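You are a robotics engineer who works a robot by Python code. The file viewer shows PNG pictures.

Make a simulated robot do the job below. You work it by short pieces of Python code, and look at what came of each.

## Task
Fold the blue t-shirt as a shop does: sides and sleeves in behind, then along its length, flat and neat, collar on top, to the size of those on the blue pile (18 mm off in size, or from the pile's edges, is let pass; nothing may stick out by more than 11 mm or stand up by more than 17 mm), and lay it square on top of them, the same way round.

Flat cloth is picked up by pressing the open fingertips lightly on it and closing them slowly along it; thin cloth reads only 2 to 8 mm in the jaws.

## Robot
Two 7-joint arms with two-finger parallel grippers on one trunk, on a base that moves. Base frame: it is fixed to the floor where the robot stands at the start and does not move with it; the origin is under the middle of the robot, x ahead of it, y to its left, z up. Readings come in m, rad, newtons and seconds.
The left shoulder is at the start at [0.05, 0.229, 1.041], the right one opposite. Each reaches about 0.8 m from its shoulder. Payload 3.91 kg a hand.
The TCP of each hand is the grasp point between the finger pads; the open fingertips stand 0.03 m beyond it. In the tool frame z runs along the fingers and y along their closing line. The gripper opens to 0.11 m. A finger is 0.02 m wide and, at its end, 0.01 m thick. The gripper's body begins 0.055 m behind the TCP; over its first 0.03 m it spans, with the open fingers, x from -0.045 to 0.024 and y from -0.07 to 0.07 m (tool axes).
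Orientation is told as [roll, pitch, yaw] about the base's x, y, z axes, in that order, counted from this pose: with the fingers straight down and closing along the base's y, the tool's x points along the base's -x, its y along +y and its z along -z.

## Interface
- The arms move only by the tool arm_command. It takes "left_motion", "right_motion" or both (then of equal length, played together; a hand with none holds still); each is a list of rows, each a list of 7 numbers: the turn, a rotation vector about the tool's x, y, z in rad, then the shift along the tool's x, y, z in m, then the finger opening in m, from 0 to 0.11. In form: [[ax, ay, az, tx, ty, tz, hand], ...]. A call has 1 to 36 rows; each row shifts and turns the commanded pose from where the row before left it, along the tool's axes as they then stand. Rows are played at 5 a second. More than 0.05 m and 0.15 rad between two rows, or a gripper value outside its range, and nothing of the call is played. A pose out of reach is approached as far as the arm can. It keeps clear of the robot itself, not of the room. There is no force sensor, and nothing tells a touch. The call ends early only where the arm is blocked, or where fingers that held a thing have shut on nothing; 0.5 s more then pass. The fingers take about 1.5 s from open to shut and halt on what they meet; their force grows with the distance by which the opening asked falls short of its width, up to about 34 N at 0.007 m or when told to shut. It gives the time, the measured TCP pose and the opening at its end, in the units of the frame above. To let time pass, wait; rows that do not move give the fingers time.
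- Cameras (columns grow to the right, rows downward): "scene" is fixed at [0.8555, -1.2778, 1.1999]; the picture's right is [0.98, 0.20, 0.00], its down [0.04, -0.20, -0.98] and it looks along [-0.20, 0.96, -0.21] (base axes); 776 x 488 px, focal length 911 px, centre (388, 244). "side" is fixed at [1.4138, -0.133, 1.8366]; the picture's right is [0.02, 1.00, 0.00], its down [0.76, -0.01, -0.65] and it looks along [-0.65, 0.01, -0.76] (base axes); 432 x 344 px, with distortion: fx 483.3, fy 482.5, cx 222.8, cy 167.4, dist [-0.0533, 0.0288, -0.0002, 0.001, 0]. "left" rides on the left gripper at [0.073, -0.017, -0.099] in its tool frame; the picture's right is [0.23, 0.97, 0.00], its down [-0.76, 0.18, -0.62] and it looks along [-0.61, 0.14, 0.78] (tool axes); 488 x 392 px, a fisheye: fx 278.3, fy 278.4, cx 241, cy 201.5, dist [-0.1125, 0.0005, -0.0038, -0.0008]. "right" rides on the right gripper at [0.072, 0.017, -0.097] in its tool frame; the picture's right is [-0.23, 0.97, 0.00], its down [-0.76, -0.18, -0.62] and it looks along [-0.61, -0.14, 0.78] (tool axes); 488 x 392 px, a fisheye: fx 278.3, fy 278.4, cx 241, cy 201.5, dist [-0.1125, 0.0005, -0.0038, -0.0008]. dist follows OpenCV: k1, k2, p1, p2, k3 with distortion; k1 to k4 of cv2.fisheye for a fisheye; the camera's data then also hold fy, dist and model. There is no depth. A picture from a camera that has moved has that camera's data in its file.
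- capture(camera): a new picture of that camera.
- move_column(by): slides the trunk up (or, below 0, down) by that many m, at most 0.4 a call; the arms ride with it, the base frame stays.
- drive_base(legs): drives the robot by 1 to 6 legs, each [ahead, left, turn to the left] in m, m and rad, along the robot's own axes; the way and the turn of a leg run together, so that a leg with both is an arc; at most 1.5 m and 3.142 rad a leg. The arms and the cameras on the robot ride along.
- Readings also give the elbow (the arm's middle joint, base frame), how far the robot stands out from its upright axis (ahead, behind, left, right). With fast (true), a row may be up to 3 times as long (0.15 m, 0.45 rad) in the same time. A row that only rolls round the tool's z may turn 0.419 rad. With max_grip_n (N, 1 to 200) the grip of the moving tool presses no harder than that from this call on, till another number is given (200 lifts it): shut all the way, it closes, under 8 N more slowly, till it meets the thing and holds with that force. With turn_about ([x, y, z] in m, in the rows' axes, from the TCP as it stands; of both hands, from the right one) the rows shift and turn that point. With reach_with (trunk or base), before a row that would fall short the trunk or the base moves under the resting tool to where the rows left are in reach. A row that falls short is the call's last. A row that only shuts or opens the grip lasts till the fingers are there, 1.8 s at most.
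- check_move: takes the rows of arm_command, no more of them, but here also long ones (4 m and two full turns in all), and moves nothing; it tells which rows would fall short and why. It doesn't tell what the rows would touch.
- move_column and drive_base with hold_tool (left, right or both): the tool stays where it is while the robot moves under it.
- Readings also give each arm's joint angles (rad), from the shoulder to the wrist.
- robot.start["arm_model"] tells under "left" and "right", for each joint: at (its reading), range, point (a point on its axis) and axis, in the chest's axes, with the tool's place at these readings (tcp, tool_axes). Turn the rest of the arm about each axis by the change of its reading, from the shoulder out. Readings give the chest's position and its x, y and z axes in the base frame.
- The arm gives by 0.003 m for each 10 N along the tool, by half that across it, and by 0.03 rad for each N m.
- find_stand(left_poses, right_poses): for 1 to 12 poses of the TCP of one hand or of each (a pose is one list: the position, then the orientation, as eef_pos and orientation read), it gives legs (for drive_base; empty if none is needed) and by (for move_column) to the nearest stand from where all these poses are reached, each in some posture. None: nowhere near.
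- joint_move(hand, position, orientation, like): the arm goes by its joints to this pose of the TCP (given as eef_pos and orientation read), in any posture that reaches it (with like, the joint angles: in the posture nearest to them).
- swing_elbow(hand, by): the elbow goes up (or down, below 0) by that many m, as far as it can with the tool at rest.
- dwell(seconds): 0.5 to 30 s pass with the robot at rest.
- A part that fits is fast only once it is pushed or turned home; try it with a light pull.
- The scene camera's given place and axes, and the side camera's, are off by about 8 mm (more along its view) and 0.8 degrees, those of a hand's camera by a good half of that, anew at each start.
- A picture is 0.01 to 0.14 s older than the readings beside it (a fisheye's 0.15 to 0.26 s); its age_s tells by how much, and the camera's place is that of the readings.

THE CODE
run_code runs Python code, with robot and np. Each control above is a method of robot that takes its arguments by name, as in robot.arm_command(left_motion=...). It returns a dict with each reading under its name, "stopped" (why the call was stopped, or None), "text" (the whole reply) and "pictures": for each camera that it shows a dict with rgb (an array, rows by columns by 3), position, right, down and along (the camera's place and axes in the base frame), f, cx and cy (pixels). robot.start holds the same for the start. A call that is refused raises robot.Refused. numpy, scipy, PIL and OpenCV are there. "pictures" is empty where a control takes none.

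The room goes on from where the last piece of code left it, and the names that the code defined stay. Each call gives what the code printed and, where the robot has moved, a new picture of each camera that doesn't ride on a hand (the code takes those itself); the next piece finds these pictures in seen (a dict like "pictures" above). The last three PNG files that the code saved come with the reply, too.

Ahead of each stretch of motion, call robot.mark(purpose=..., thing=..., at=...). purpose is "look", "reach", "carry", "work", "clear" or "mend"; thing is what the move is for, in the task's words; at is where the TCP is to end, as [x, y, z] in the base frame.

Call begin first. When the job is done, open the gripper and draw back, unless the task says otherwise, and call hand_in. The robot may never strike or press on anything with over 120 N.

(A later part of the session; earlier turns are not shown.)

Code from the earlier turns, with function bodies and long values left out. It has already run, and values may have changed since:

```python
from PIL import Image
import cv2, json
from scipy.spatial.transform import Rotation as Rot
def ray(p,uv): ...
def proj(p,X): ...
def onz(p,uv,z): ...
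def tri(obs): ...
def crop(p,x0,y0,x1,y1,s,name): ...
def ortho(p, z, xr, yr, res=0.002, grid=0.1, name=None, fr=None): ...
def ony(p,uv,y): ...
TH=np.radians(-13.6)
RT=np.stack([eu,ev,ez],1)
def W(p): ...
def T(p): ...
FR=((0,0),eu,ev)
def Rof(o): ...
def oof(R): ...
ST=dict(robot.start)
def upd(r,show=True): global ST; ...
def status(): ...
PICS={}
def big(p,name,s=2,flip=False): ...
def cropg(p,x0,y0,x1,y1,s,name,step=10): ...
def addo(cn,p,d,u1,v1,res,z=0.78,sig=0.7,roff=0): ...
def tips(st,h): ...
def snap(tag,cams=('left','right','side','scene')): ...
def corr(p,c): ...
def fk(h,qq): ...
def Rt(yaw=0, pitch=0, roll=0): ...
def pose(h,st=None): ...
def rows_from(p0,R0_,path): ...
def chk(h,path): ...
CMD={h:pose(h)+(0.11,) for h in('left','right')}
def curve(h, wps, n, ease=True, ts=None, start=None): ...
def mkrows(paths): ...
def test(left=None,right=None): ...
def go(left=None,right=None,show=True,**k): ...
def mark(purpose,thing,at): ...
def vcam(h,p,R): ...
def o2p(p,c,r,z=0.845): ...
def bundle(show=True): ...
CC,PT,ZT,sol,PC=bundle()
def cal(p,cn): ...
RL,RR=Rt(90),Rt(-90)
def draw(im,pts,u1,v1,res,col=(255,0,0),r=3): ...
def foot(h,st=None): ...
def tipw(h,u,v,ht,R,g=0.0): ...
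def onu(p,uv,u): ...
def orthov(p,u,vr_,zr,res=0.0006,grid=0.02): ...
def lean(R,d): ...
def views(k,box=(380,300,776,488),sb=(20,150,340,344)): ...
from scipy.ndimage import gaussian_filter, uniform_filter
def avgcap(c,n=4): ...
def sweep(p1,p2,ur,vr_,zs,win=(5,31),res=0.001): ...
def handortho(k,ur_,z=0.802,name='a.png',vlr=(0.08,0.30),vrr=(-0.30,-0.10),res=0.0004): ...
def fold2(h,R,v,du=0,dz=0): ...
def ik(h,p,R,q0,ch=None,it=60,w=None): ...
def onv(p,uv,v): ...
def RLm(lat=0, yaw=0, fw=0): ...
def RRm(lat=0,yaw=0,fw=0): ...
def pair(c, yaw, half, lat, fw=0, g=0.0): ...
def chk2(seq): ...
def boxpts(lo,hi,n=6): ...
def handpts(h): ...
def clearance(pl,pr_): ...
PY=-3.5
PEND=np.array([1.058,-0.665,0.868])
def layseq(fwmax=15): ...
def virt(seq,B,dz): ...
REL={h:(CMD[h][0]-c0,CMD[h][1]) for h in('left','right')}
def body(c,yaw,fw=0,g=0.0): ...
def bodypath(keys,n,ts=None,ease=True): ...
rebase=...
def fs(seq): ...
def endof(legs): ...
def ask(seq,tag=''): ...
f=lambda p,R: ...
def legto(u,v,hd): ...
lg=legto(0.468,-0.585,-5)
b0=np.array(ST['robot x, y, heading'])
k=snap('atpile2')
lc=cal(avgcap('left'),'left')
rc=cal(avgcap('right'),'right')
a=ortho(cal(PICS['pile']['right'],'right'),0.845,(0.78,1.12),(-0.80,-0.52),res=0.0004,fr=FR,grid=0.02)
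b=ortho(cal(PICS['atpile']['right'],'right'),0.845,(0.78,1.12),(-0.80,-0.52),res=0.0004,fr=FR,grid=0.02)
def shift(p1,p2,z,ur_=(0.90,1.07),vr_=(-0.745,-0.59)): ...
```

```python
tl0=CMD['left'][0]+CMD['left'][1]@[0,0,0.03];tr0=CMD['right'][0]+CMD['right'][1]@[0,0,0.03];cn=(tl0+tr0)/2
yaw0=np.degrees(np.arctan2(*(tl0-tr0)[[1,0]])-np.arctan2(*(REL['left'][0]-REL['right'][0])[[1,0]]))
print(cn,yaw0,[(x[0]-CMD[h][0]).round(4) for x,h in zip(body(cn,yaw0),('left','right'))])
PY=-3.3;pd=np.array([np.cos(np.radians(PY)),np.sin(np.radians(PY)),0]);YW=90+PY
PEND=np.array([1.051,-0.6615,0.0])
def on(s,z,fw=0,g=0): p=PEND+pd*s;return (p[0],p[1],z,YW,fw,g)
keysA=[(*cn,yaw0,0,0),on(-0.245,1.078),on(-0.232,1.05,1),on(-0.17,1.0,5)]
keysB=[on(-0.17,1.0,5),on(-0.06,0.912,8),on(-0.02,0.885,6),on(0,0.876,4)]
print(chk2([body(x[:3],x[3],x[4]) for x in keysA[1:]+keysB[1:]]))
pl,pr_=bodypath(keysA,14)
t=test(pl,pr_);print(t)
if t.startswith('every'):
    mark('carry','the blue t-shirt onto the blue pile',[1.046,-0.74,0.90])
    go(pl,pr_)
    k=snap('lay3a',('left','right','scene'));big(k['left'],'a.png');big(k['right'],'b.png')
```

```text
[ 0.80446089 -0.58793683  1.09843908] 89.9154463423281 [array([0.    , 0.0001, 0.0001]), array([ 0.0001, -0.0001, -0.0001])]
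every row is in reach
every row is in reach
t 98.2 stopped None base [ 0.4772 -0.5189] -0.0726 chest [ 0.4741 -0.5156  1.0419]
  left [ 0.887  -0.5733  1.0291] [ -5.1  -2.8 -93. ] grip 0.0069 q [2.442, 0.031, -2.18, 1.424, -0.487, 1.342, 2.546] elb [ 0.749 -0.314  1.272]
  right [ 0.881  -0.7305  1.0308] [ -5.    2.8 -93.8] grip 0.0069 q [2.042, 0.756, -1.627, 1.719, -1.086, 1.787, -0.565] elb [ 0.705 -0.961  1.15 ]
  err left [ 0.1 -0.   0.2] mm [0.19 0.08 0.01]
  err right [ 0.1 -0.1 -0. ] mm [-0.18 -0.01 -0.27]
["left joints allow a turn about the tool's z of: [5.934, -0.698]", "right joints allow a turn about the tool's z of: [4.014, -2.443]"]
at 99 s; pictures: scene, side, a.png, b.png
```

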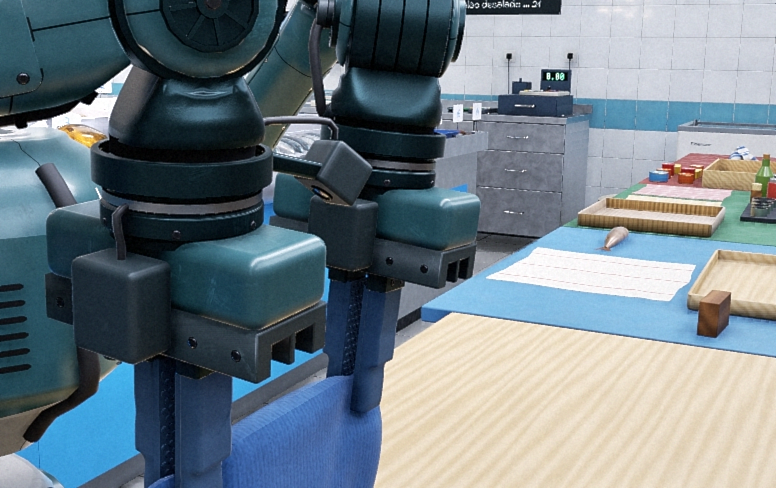

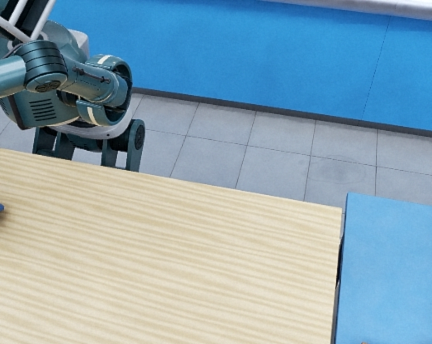

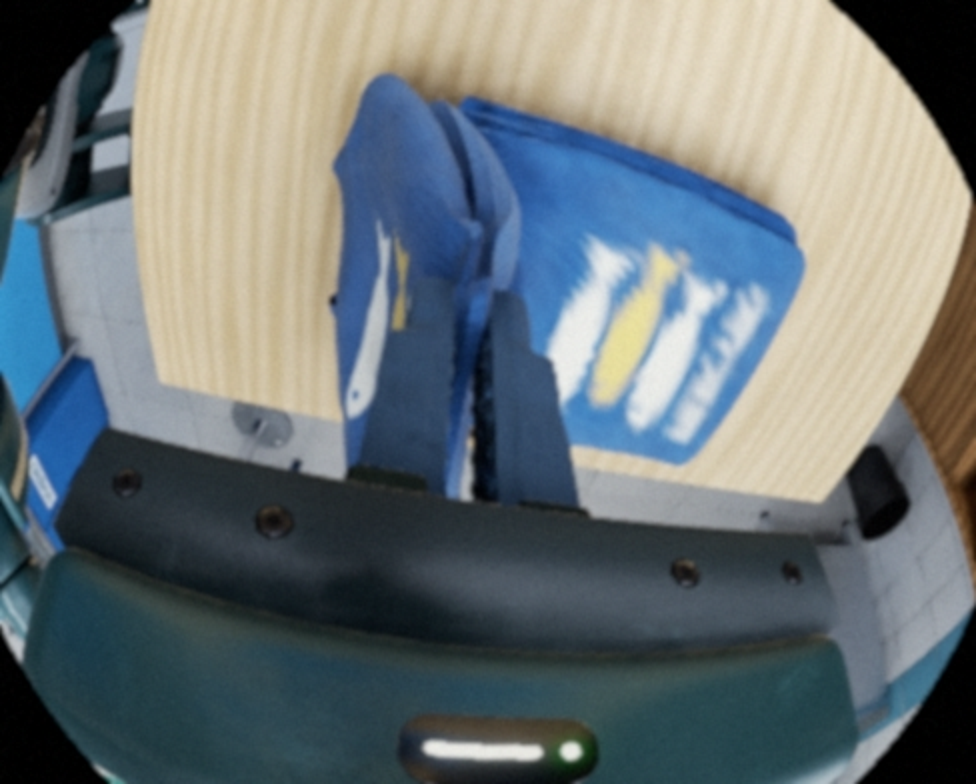

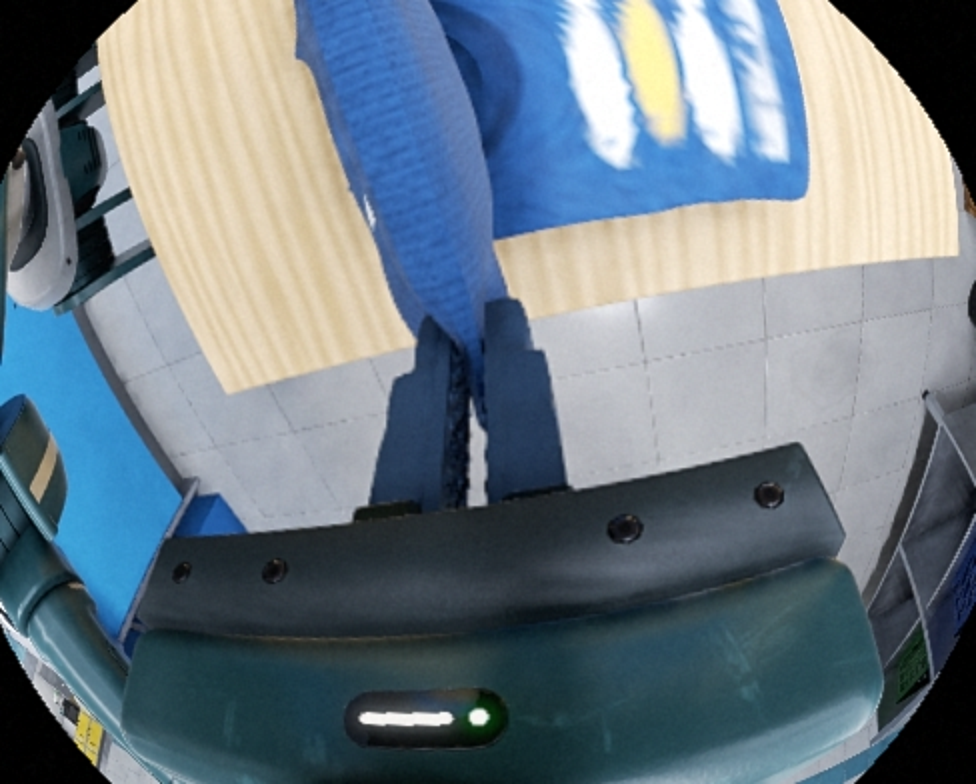

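```python
lc=cal(avgcap('left'),'left');rc=cal(avgcap('right'),'right')
a=ortho(lc,0.848,(0.74,1.12),(-0.80,-0.50),res=0.0004,fr=FR,grid=0.02);b=ortho(rc,0.848,(0.74,1.12),(-0.80,-0.54),res=0.0004,fr=FR,grid=0.02)
Image.fromarray(np.hstack([a,b])).save('a.png')
cropg(lc,150,20,290,150,7,'b.png')
print(lc['position']@RT,rc['position']@RT)
```

```text
[ 0.88617242 -0.49672434  1.12431977] [ 0.91398959 -0.65989938  1.13704654]
at 99 s; pictures: a.png, b.png
```

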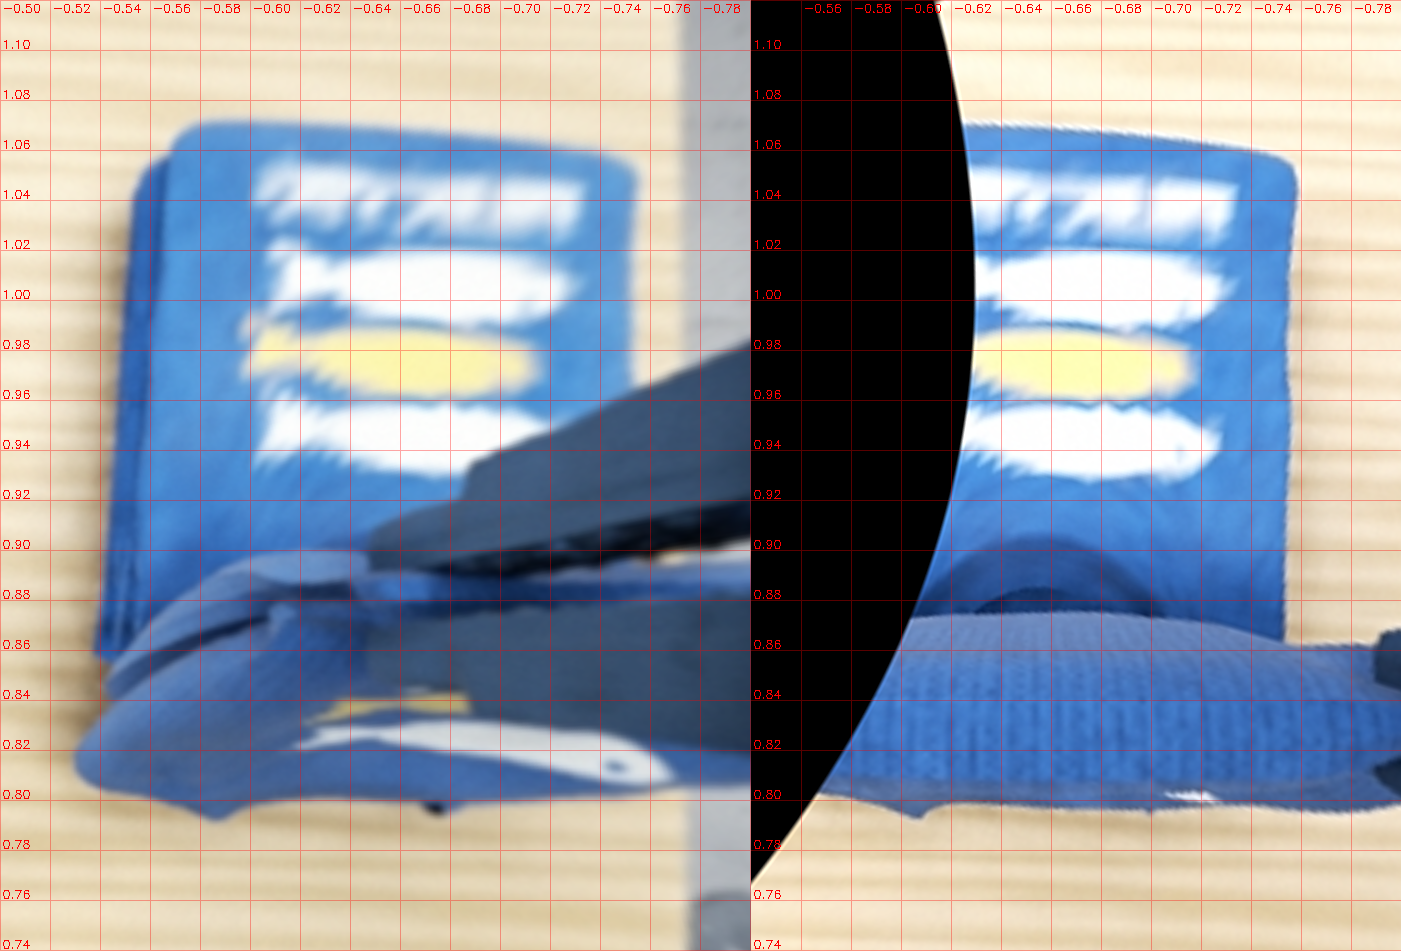

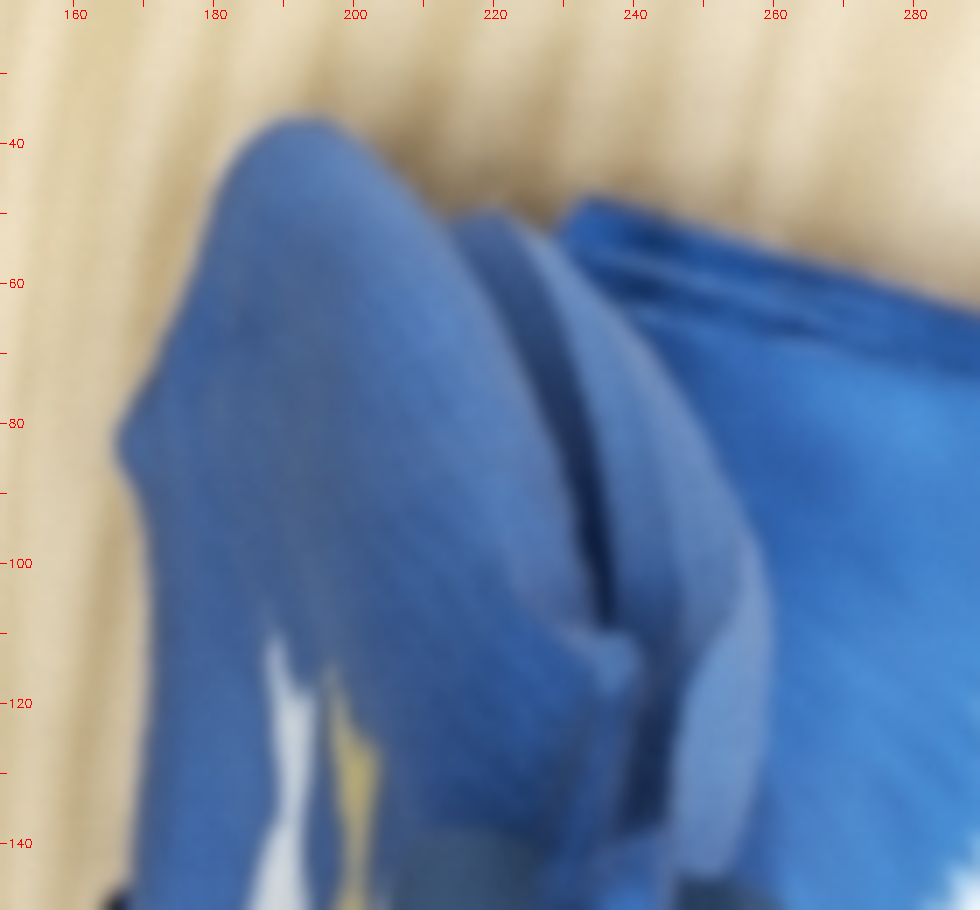

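```python
hg=PICS['hang'];l0=cal(hg['left'],'left');sd=cal(hg['side'],'side');sc=cal(hg['scene'],'scene')
print('left cam',T(l0['position']).round(3),'tips',[(pose(h,hg['st'])[0]+pose(h,hg['st'])[1]@[0,0,0.03]).round(3) for h in('left','right')])
print('collar corner',T(onz(l0,(212,42),0.90)).round(3),'hem corner',T(onz(l0,[(262,52.5),(250,55)],0.892)).round(3))
X,e=tri([(l0,(210,43)),(sd,(230.5,209))]);print(T(X).round(3),e)
print(T(onz(sd,[(230.5,209),(224.5,232),(135.5,226)],0.90)).round(3))
cropg(hg['side'],115,140,245,245,8,'a.png');cropg(PICS['atpile']['side'],0,130,140,240,8,'b.png');cropg(hg['left'],180,25,300,160,7,'c.png')
```

```text
left cam [0.761 0.11  1.222] tips [array([0.779, 0.033, 1.097]), array([ 0.792, -0.121,  1.099])]
collar corner [[0.737 0.062 0.9  ]] hem corner [[0.798 0.063 0.892]
 [0.785 0.055 0.892]]
[0.735 0.061 0.897] [array([ 0.4, -1. ]), array([-0.6, -0.2])]
[[ 0.737  0.063  0.9  ]
 [ 0.804  0.063  0.9  ]
 [ 0.833 -0.144  0.9  ]]
at 99 s; pictures: a.png, b.png, c.png
```

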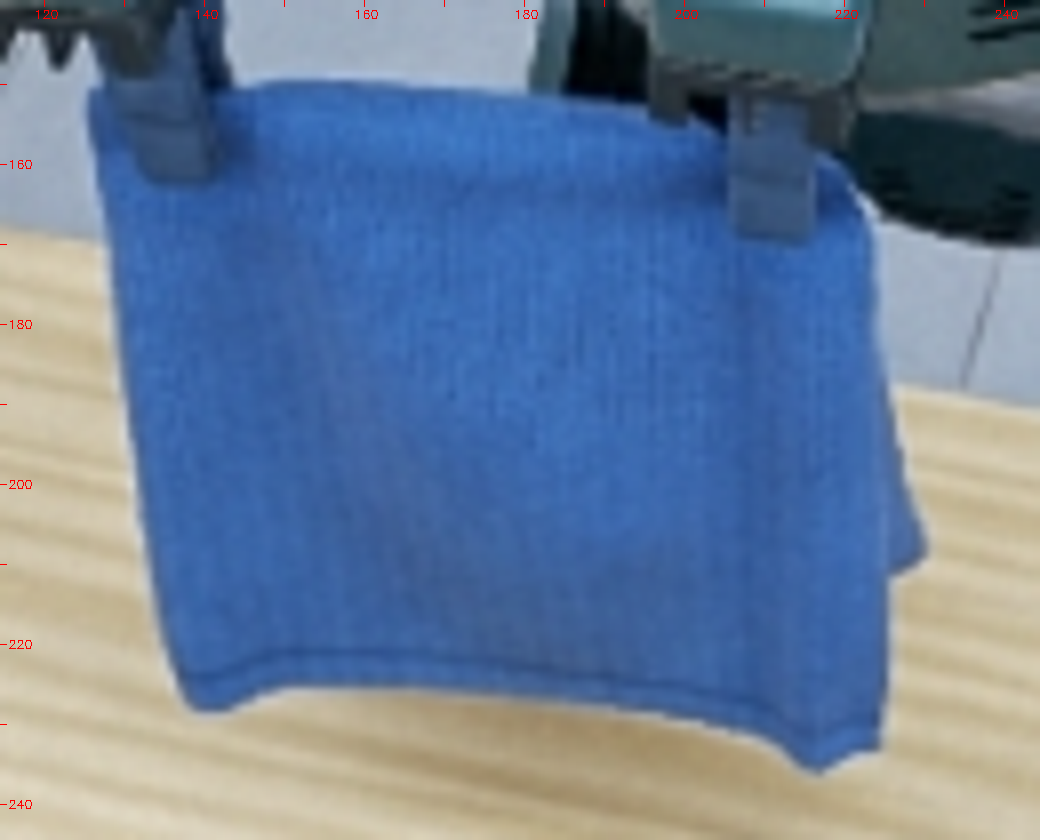

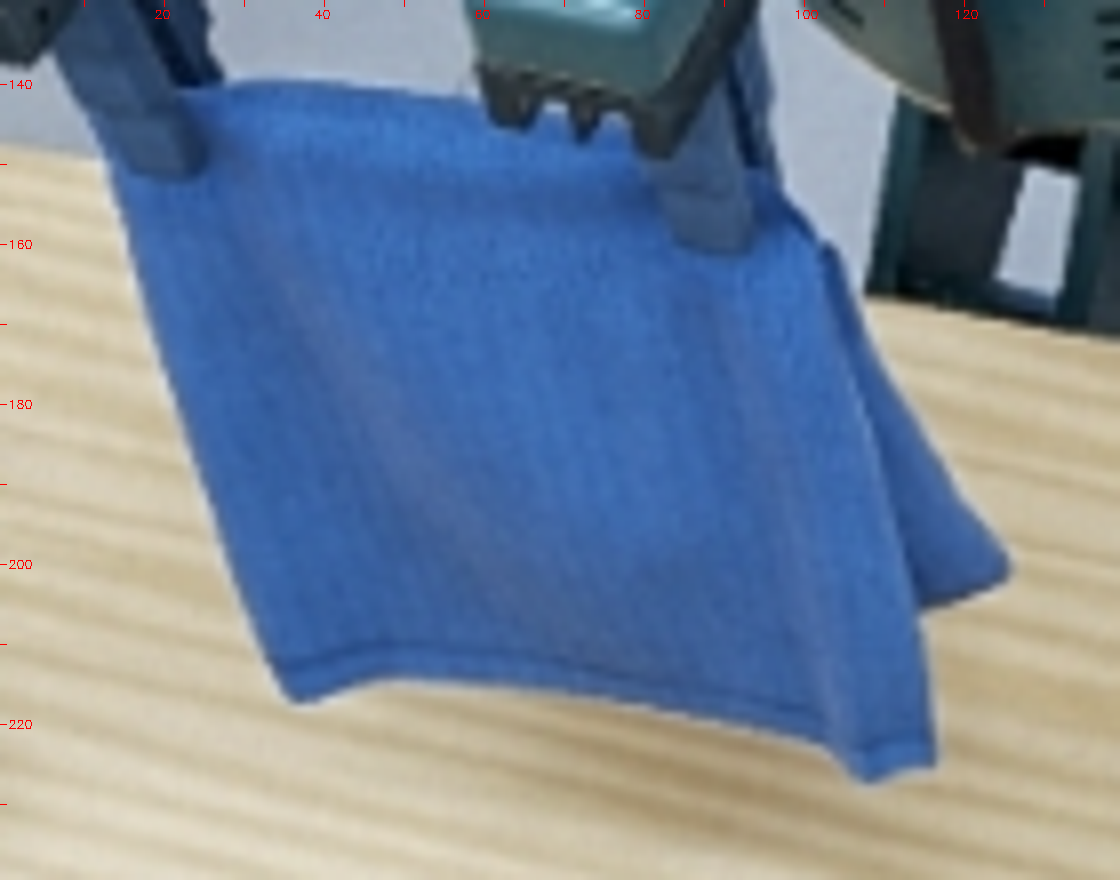

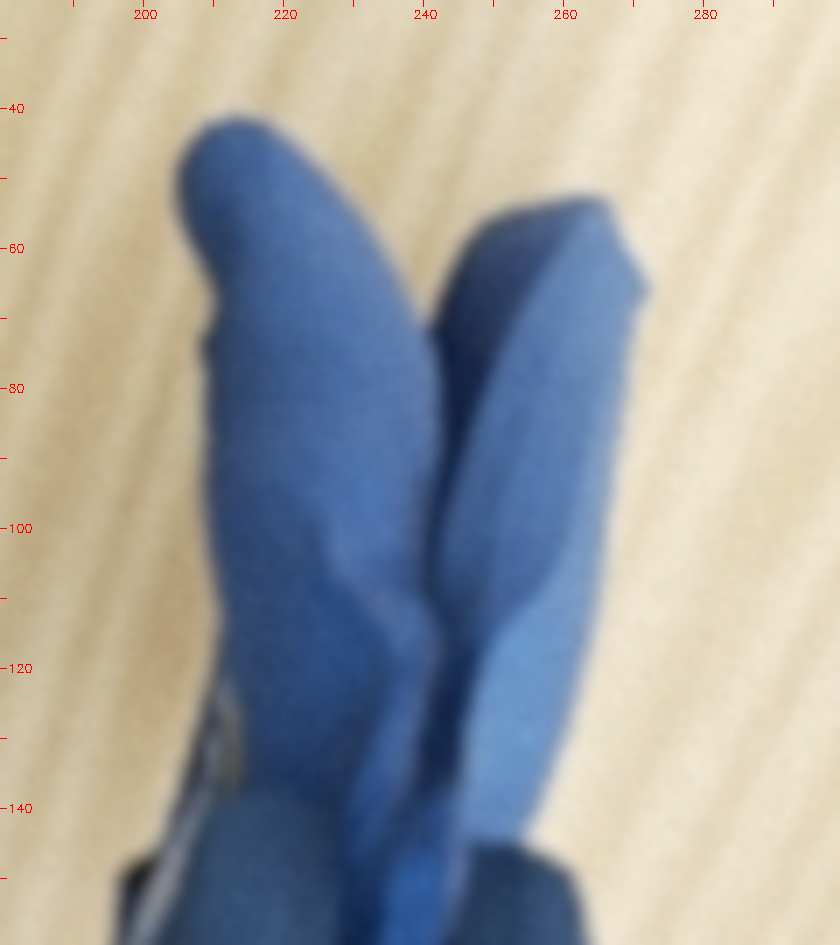

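```python
def on(s,z,fw=0,g=0,lat=0): p=PEND+pd*s+lat*np.array([-pd[1],pd[0],0]);return (p[0],p[1],z,YW,fw,g)
keysB=[on(-0.17,1.0,5),on(-0.135,0.974,7,lat=-0.005),on(-0.06,0.914,8,lat=-0.004),on(-0.022,0.887,6,lat=-0.003),on(-0.002,0.877,4,lat=-0.002)]
pl,pr_=bodypath(keysB,16)
t=test(pl,pr_);print(t)
def pileviews(k,z=0.865):
    lc=cal(k['left'],'left');rc=cal(k['right'],'right')
    Image.fromarray(np.hstack([k['left']['rgb'],k['right']['rgb']])).resize((1708,686),Image.BICUBIC).save('a.png')
    a=ortho(lc,z,(0.78,1.12),(-0.80,-0.50),res=0.0004,fr=FR,grid=0.02);b=ortho(rc,z,(0.78,1.12),(-0.80,-0.52),res=0.0004,fr=FR,grid=0.02)
    Image.fromarray(np.hstack([a,b])).save('b.png')
if t.startswith('every'):
    mark('carry','the blue t-shirt onto the blue pile',pr_[-1][0])
    go(pl,pr_)
    k=snap('lay3b',('left','right'));pileviews(k)
```

```text
every row is in reach
t 102.1 stopped None base [ 0.4772 -0.5189] -0.0726 chest [ 0.4741 -0.5156  1.0409]
  left [ 1.0536 -0.5845  0.9062] [ -4.   -3.  -93.3] grip 0.0069 q [1.82, -0.216, -2.162, 0.503, -0.806, 1.525, 2.201] elb [ 0.827 -0.396  1.104]
  right [ 1.048  -0.7419  0.9082] [ -4.1   2.9 -93.6] grip 0.0069 q [1.754, 0.408, -1.745, 0.977, -1.295, 1.616, -1.026] elb [ 0.787 -0.874  1.091]
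  err left [-0.4  0.4  0.3] mm [ 0.01  0.   -0.22]
  err right [0.1 0.2 0.3] mm [-0.06  0.12 -0.08]
["left joints allow a turn about the tool's z of: [5.236, -0.873]", "right joints allow a turn about the tool's z of: [4.189, -1.92]"]
at 103 s; pictures: scene, side, a.png, b.png
```

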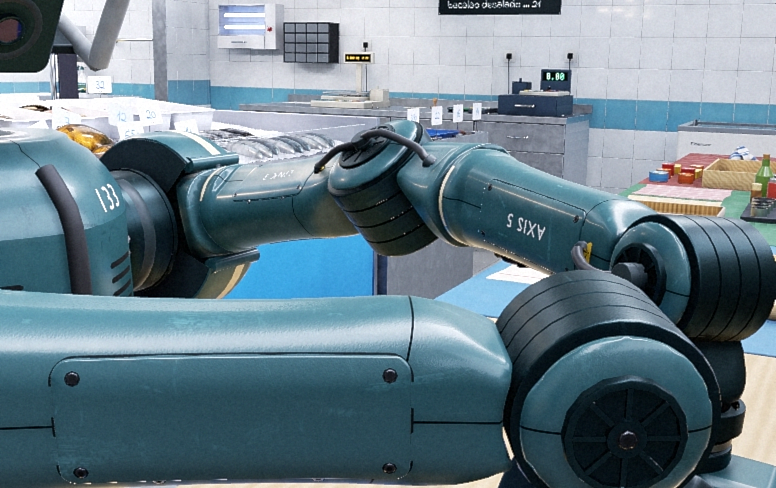

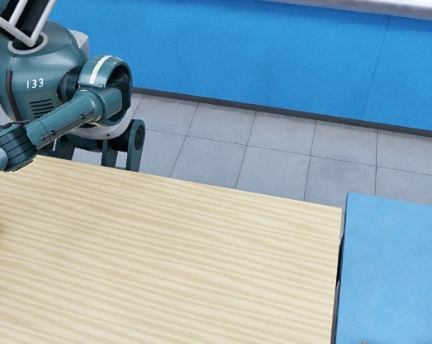

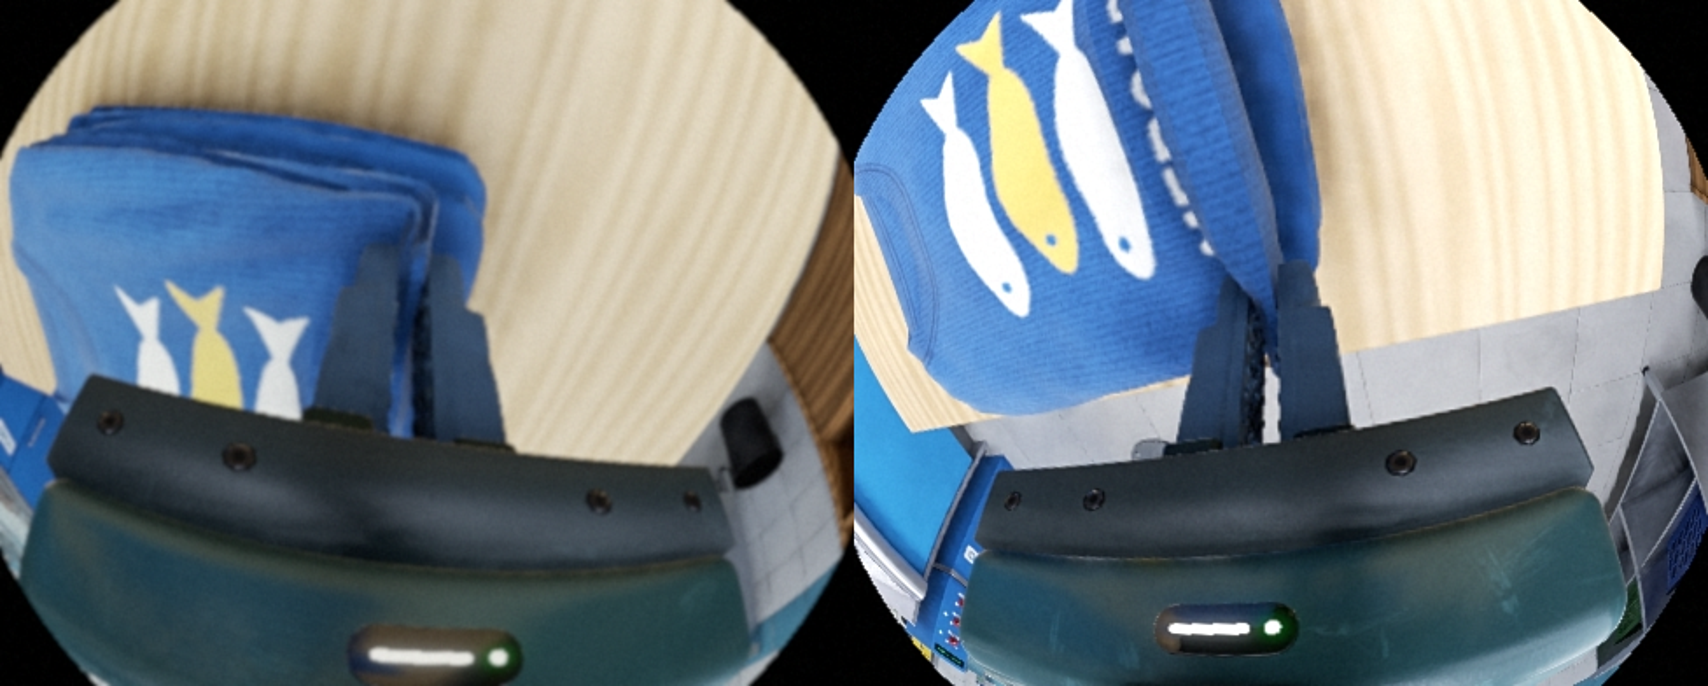

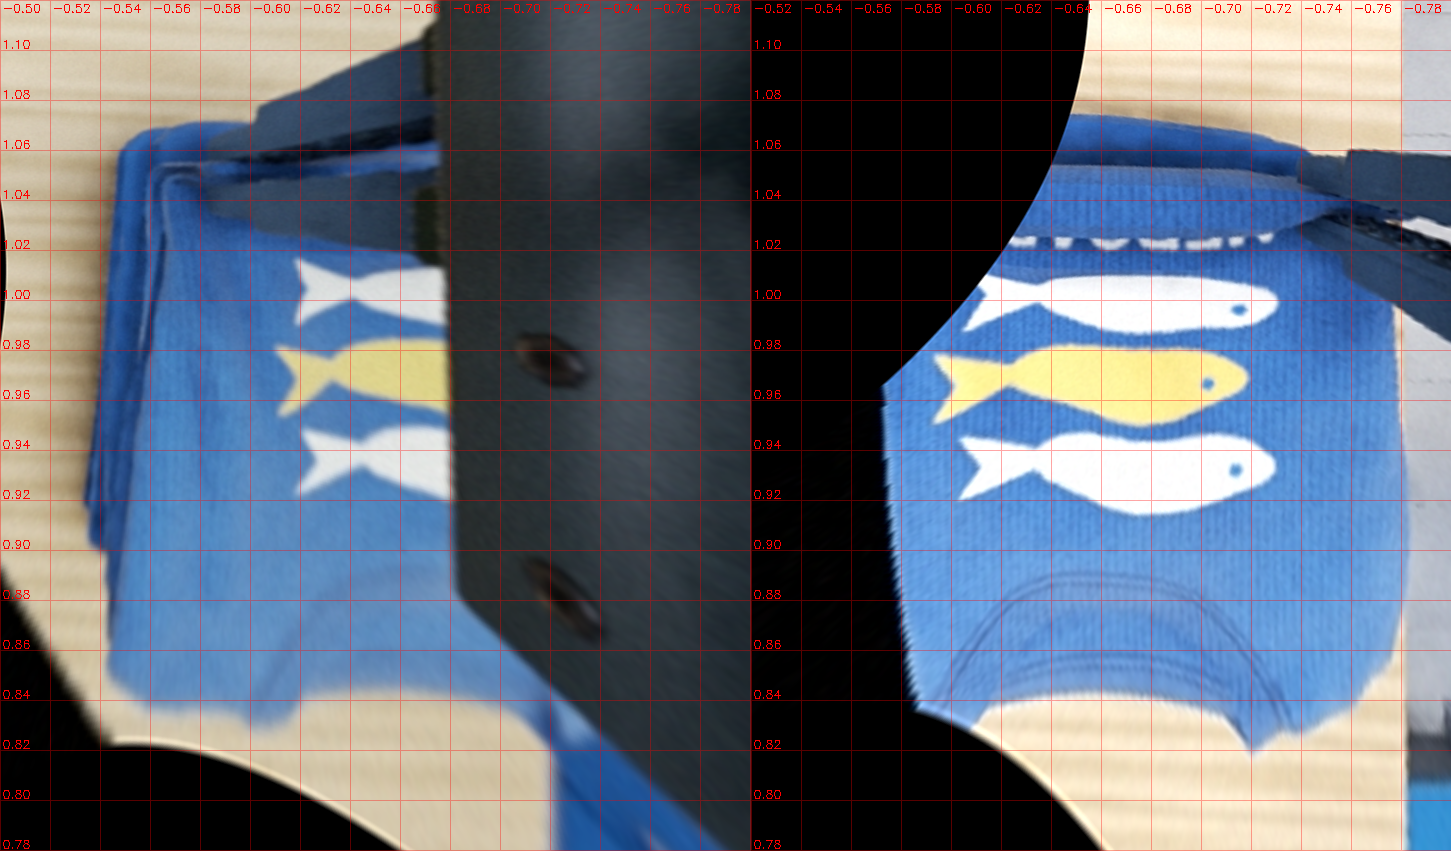

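```python
L_=-0.002
keysC=[on(-0.002,0.877,4,0,L_),on(0.001,0.872,4,0.012,L_),on(0.012,0.873,1,0.034,L_),on(0.029,0.884,-5,0.042,L_),on(0.036,0.915,-10,0.052,L_),on(0.0,0.965,-8,0.07,L_)]
pl,pr_=bodypath(keysC,16,ts=[0,0.125,0.33,0.56,0.78,1],ease=False)
pl[0]=(pl[0][0],pl[0][1],0.0);pr_[0]=(pr_[0][0],pr_[0][1],0.0)
print([round(x[2],3) for x in pl])
t=test(pl,pr_);print(t)
if t.startswith('every'):
    mark('clear','the blue t-shirt on the blue pile',pr_[-1][0])
    go(pl,pr_)
    k=snap('rel3',('left','right'));pileviews(k,0.875)
```

```text
[0.0, np.float64(0.012), np.float64(0.019), np.float64(0.027), np.float64(0.033), np.float64(0.036), np.float64(0.038), np.float64(0.04), np.float64(0.042), np.float64(0.045), np.float64(0.047), np.float64(0.05), np.float64(0.054), np.float64(0.059), np.float64(0.064), np.float64(0.07)]
every row is in reach
t 106.7 stopped None base [ 0.4772 -0.5189] -0.0726 chest [ 0.4743 -0.5152  1.04  ]
  left [ 1.0502 -0.5843  0.9936] [  7.9  -2.9 -93.7] grip 0.0702 q [2.073, -0.112, -2.138, 0.799, -0.85, 1.4, 2.339] elb [ 0.81  -0.363  1.178]
  right [ 1.0439 -0.7419  0.9961] [  8.    2.9 -92.9] grip 0.0697 q [1.934, 0.503, -1.73, 1.175, -1.33, 1.567, -0.929] elb [ 0.76  -0.9    1.137]
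  err left [0.2 0.3 0.2] mm [ 0.06  0.1  -0.  ]
  err right [ 0.5 -0.1  0.1] mm [-0.05 -0.01 -0.03]
["left joints allow a turn about the tool's z of: [5.411, -0.698]", "right joints allow a turn about the tool's z of: [4.014, -2.094]"]
at 107 s; pictures: scene, side, a.png, b.png
```

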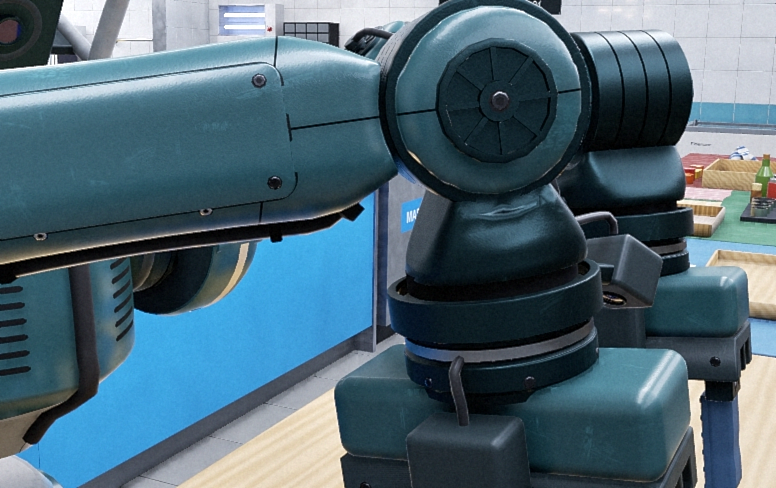

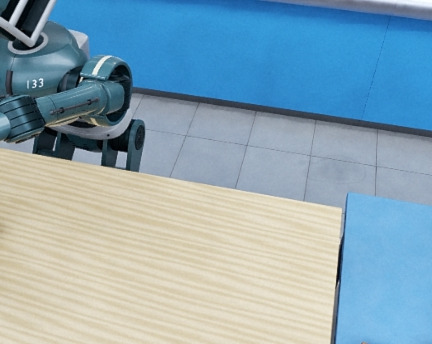

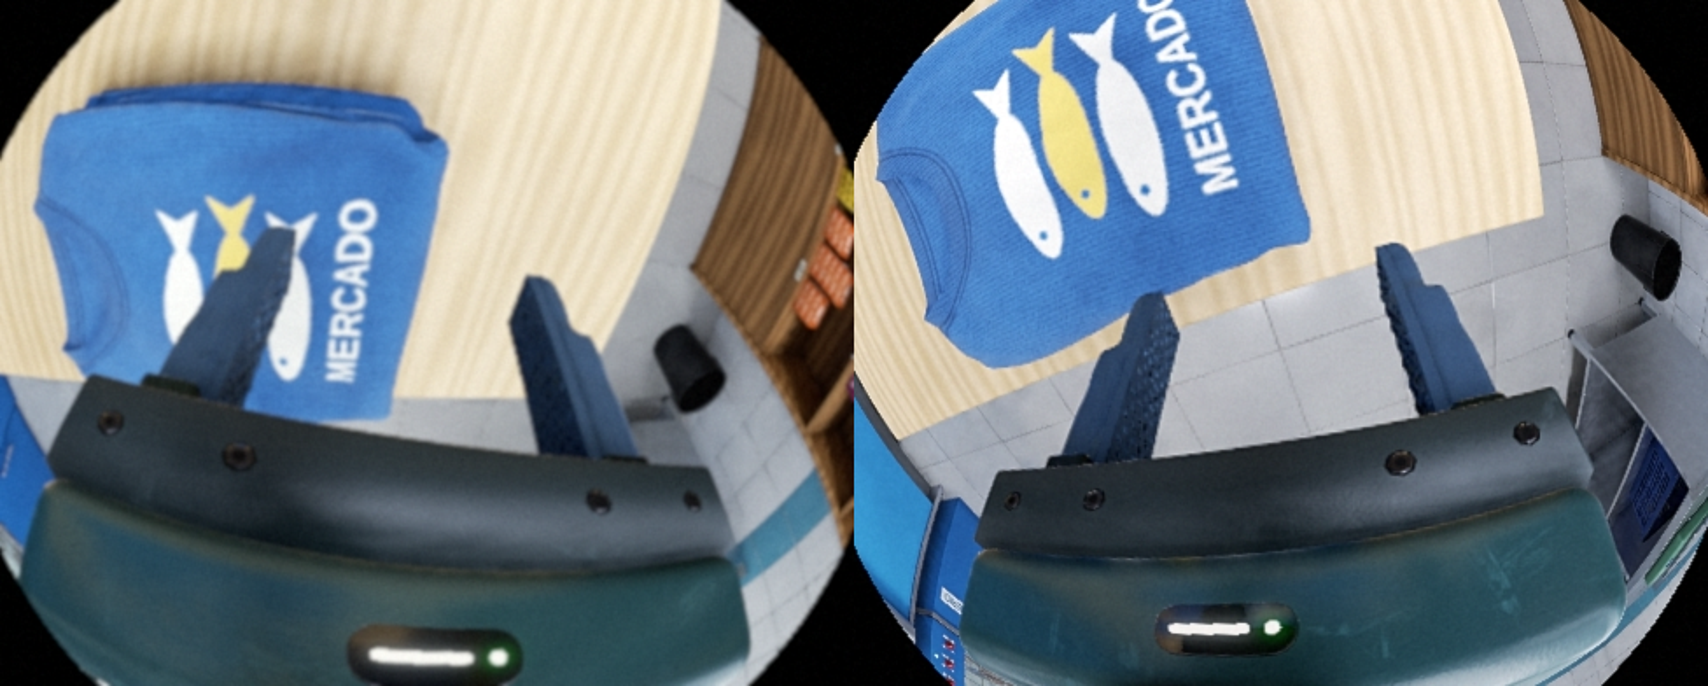

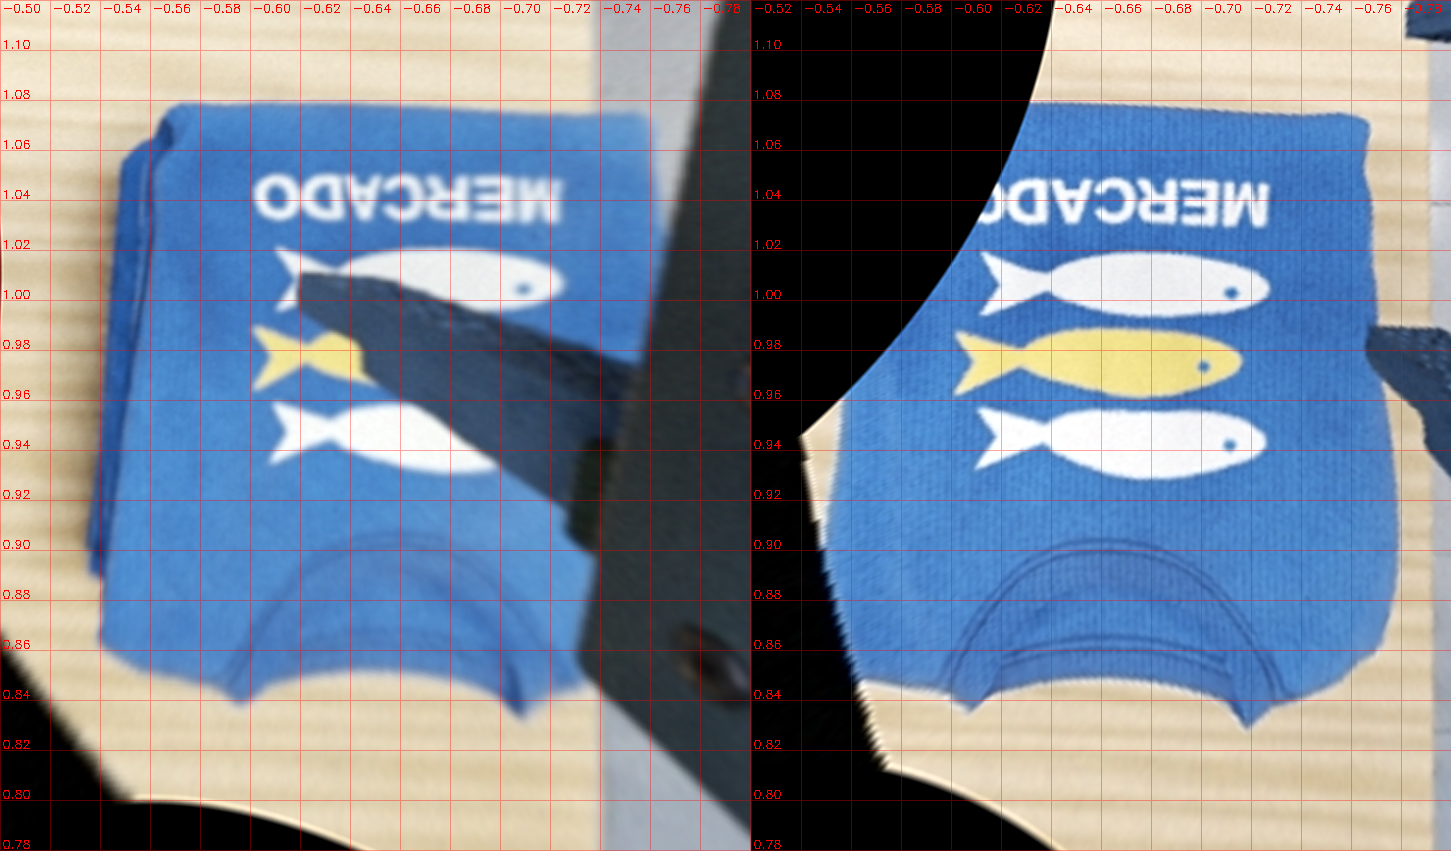

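```python
k['leftavg']=avgcap('left');k['rightavg']=avgcap('right')
def Ry(yaw,lat=0,fw=0): return Rot.from_euler('z',yaw,degrees=True).as_matrix()@Rt(0,0,0) if lat==0 and fw==0 else Rot.from_euler('z',PY,degrees=True).as_matrix()@Rt(yaw-PY,fw,lat)
pl=curve('left',[([0.935,-0.575,1.0],Ry(-93.3),0.11)],8)
pr_=curve('right',[([0.91,-0.795,1.0],Ry(-93.3),0.11)],8)
t=test(pl,pr_);print(t)
if t.startswith('every'):
    mark('look','the blue t-shirt on the blue pile, its side edges',pr_[-1][0])
    go(pl,pr_)
    k=snap('chk1',());k['left']=avgcap('left');k['right']=avgcap('right');pileviews(k,0.875)
```

```text
every row is in reach
t 108.7 stopped None base [ 0.4772 -0.5189] -0.0726 chest [ 0.4743 -0.5152  1.04  ]
  left [ 0.9355 -0.5744  1.0002] [  0.2  -0.2 -93.3] grip 0.1099 q [2.262, 0.035, -2.079, 1.316, -0.77, 1.382, 2.604] elb [ 0.785 -0.316  1.231]
  right [ 0.9104 -0.7946  0.9999] [  0.1   0.  -93.1] grip 0.1076 q [2.026, 0.867, -1.709, 1.7, -1.253, 1.742, -0.75] elb [ 0.685 -0.985  1.133]
  err left [0.5 0.6 0.2] mm [-0.24 -0.16 -0.01]
  err right [ 0.4  0.4 -0.1] mm [-0.01 -0.11  0.16]
["left joints allow a turn about the tool's z of: [5.76, -0.698]", "right joints allow a turn about the tool's z of: [3.84, -2.269]"]
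at 109 s; pictures: scene, side, a.png, b.png
```

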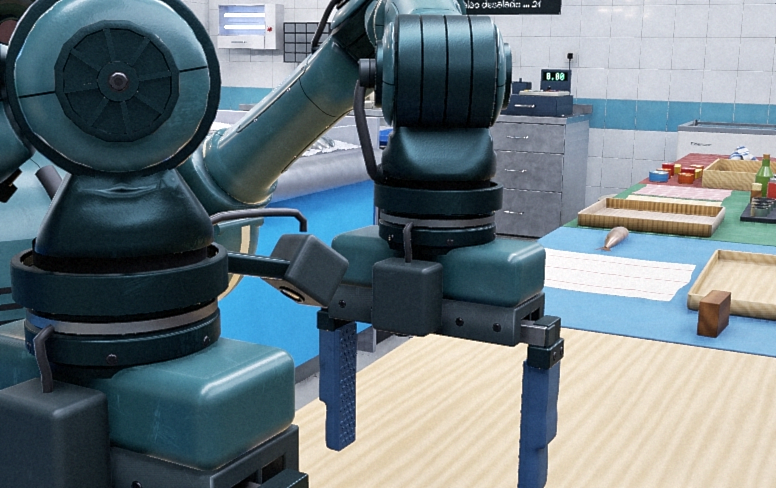

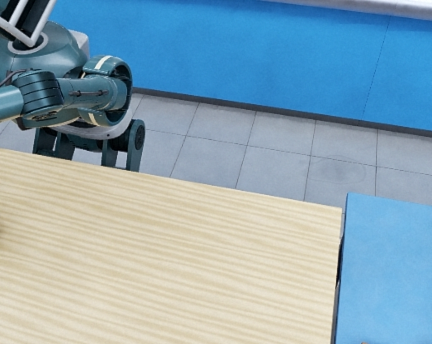

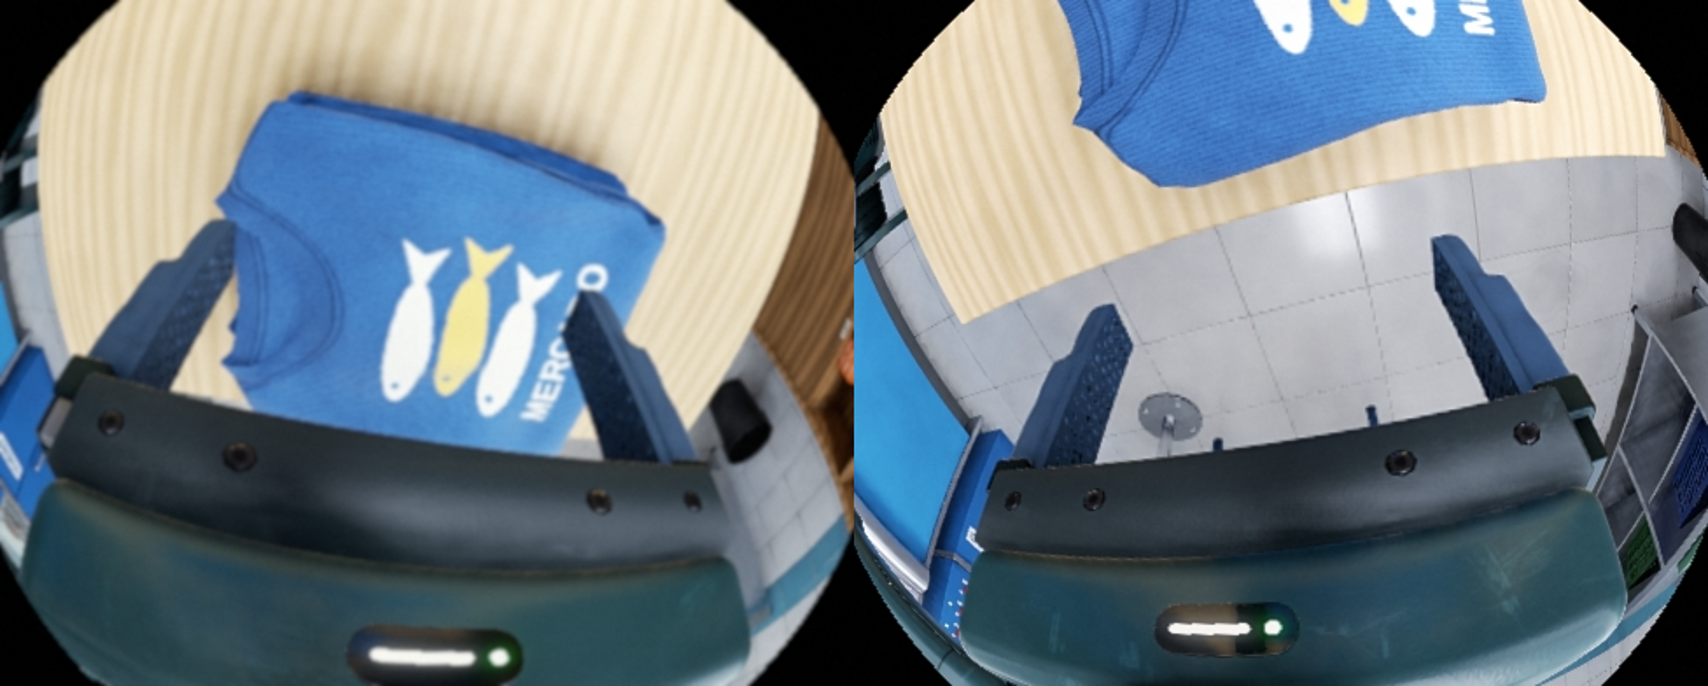

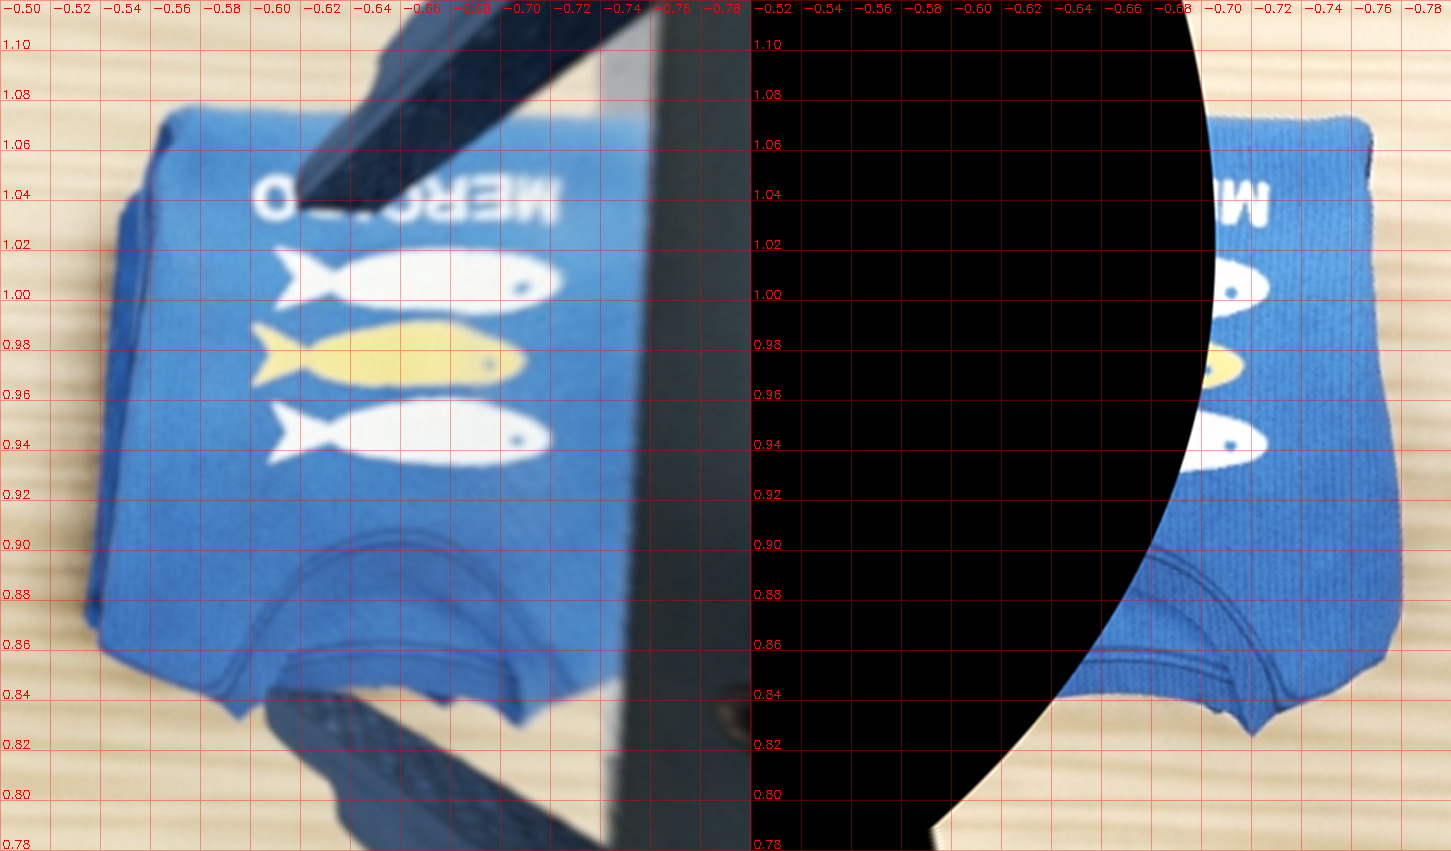

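```python
from scipy.ndimage import median_filter
import matplotlib
```

```text
Traceback (most recent call last):
  File "code60", line 3, in <module>
    import matplotlib
ModuleNotFoundError: No module named 'matplotlib'
at 109 s; pictures: none, as the robot has not moved
```

```python
def hp(im,s1=0.8,s2=5):
    g=im.astype(np.float32).mean(2);return gaussian_filter(g,s1)-gaussian_filter(g,s2)
def dense(ps,ur_,vr_,zs,res=0.0005,win=25,s1=0.8,s2=5):
    best=[]
    for z in zs:
        O=[ortho(p,z,ur_,vr_,res=res,fr=FR,grid=0) for p in ps]
        V=[uniform_filter((o.sum(2)>60).astype(np.float32),win)>0.98 for o in O];H=[hp(o,s1,s2) for o in O]
        f=lambda x:uniform_filter(x,win);E=[f(h*h)+0.3 for h in H];num=0;den=0
        for i in range(len(ps)):
            for j in range(i):
                w=V[i]&V[j];num=num+w*f(H[i]*H[j])/np.sqrt(E[i]*E[j]);den=den+w
        best.append(num/np.maximum(den,1))
    best=np.array(best);return zs[best.argmax(0)],best.max(0)
def showz(Z,C,ur_,vr_,res,name,thr=0.35,lo=0.85,hi=0.90,base=None):
    g=np.clip((Z-lo)/(hi-lo),0,1);im=cv2.applyColorMap((g*255).astype(np.uint8),cv2.COLORMAP_JET)[...,::-1].copy();im[C<thr]=0
    im=cv2.resize(im,None,fx=1.5,fy=1.5,interpolation=cv2.INTER_NEAREST)
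    for u in np.arange(np.ceil(ur_[0]/0.02)*0.02,ur_[1],0.02):
        for v in np.arange(np.ceil(vr_[0]/0.02)*0.02,vr_[1],0.02):
            r,c=int((ur_[1]-u)/res),int((vr_[1]-v)/res)
            if 3<r<Z.shape[0]-3 and 3<c<Z.shape[1]-3 and C[r,c]>thr: cv2.putText(im,'%d'%round((np.median(Z[r-3:r+4,c-3:c+4])-0.85)*1000),(int(c*1.5)-8,int(r*1.5)+4),0,0.45,(255,255,255) if abs(g[r,c]-0.5)>0.3 else (0,0,0),1)
        cv2.putText(im,'%.2f'%u,(0,int((ur_[1]-u)/res*1.5)),0,0.4,(255,255,255),1)
    for v in np.arange(np.ceil(vr_[0]/0.02)*0.02,vr_[1],0.04): cv2.putText(im,'%.2f'%v,(int((vr_[1]-v)/res*1.5)-16,12),0,0.4,(255,255,255),1)
    Image.fromarray(im).save(name)
UR,VR=(0.80,1.10),(-0.80,-0.52);zs=np.arange(0.85,0.90,0.001)
Z,C=dense([cal(PICS['rel3']['rightavg'],'right'),cal(PICS['chk1']['right'],'right')],UR,VR,zs);showz(Z,C,UR,VR,0.0005,'a.png')
Z,C=dense([cal(PICS['rel3']['leftavg'],'left'),cal(PICS['chk1']['left'],'left')],UR,VR,zs,win=41,s1=2,s2=10);showz(Z,C,UR,VR,0.0005,'b.png',thr=0.5)
cropg(PICS['chk1']['left'],110,35,400,270,4,'c.png')
```

```text
at 109 s; pictures: a.png, b.png, c.png
```

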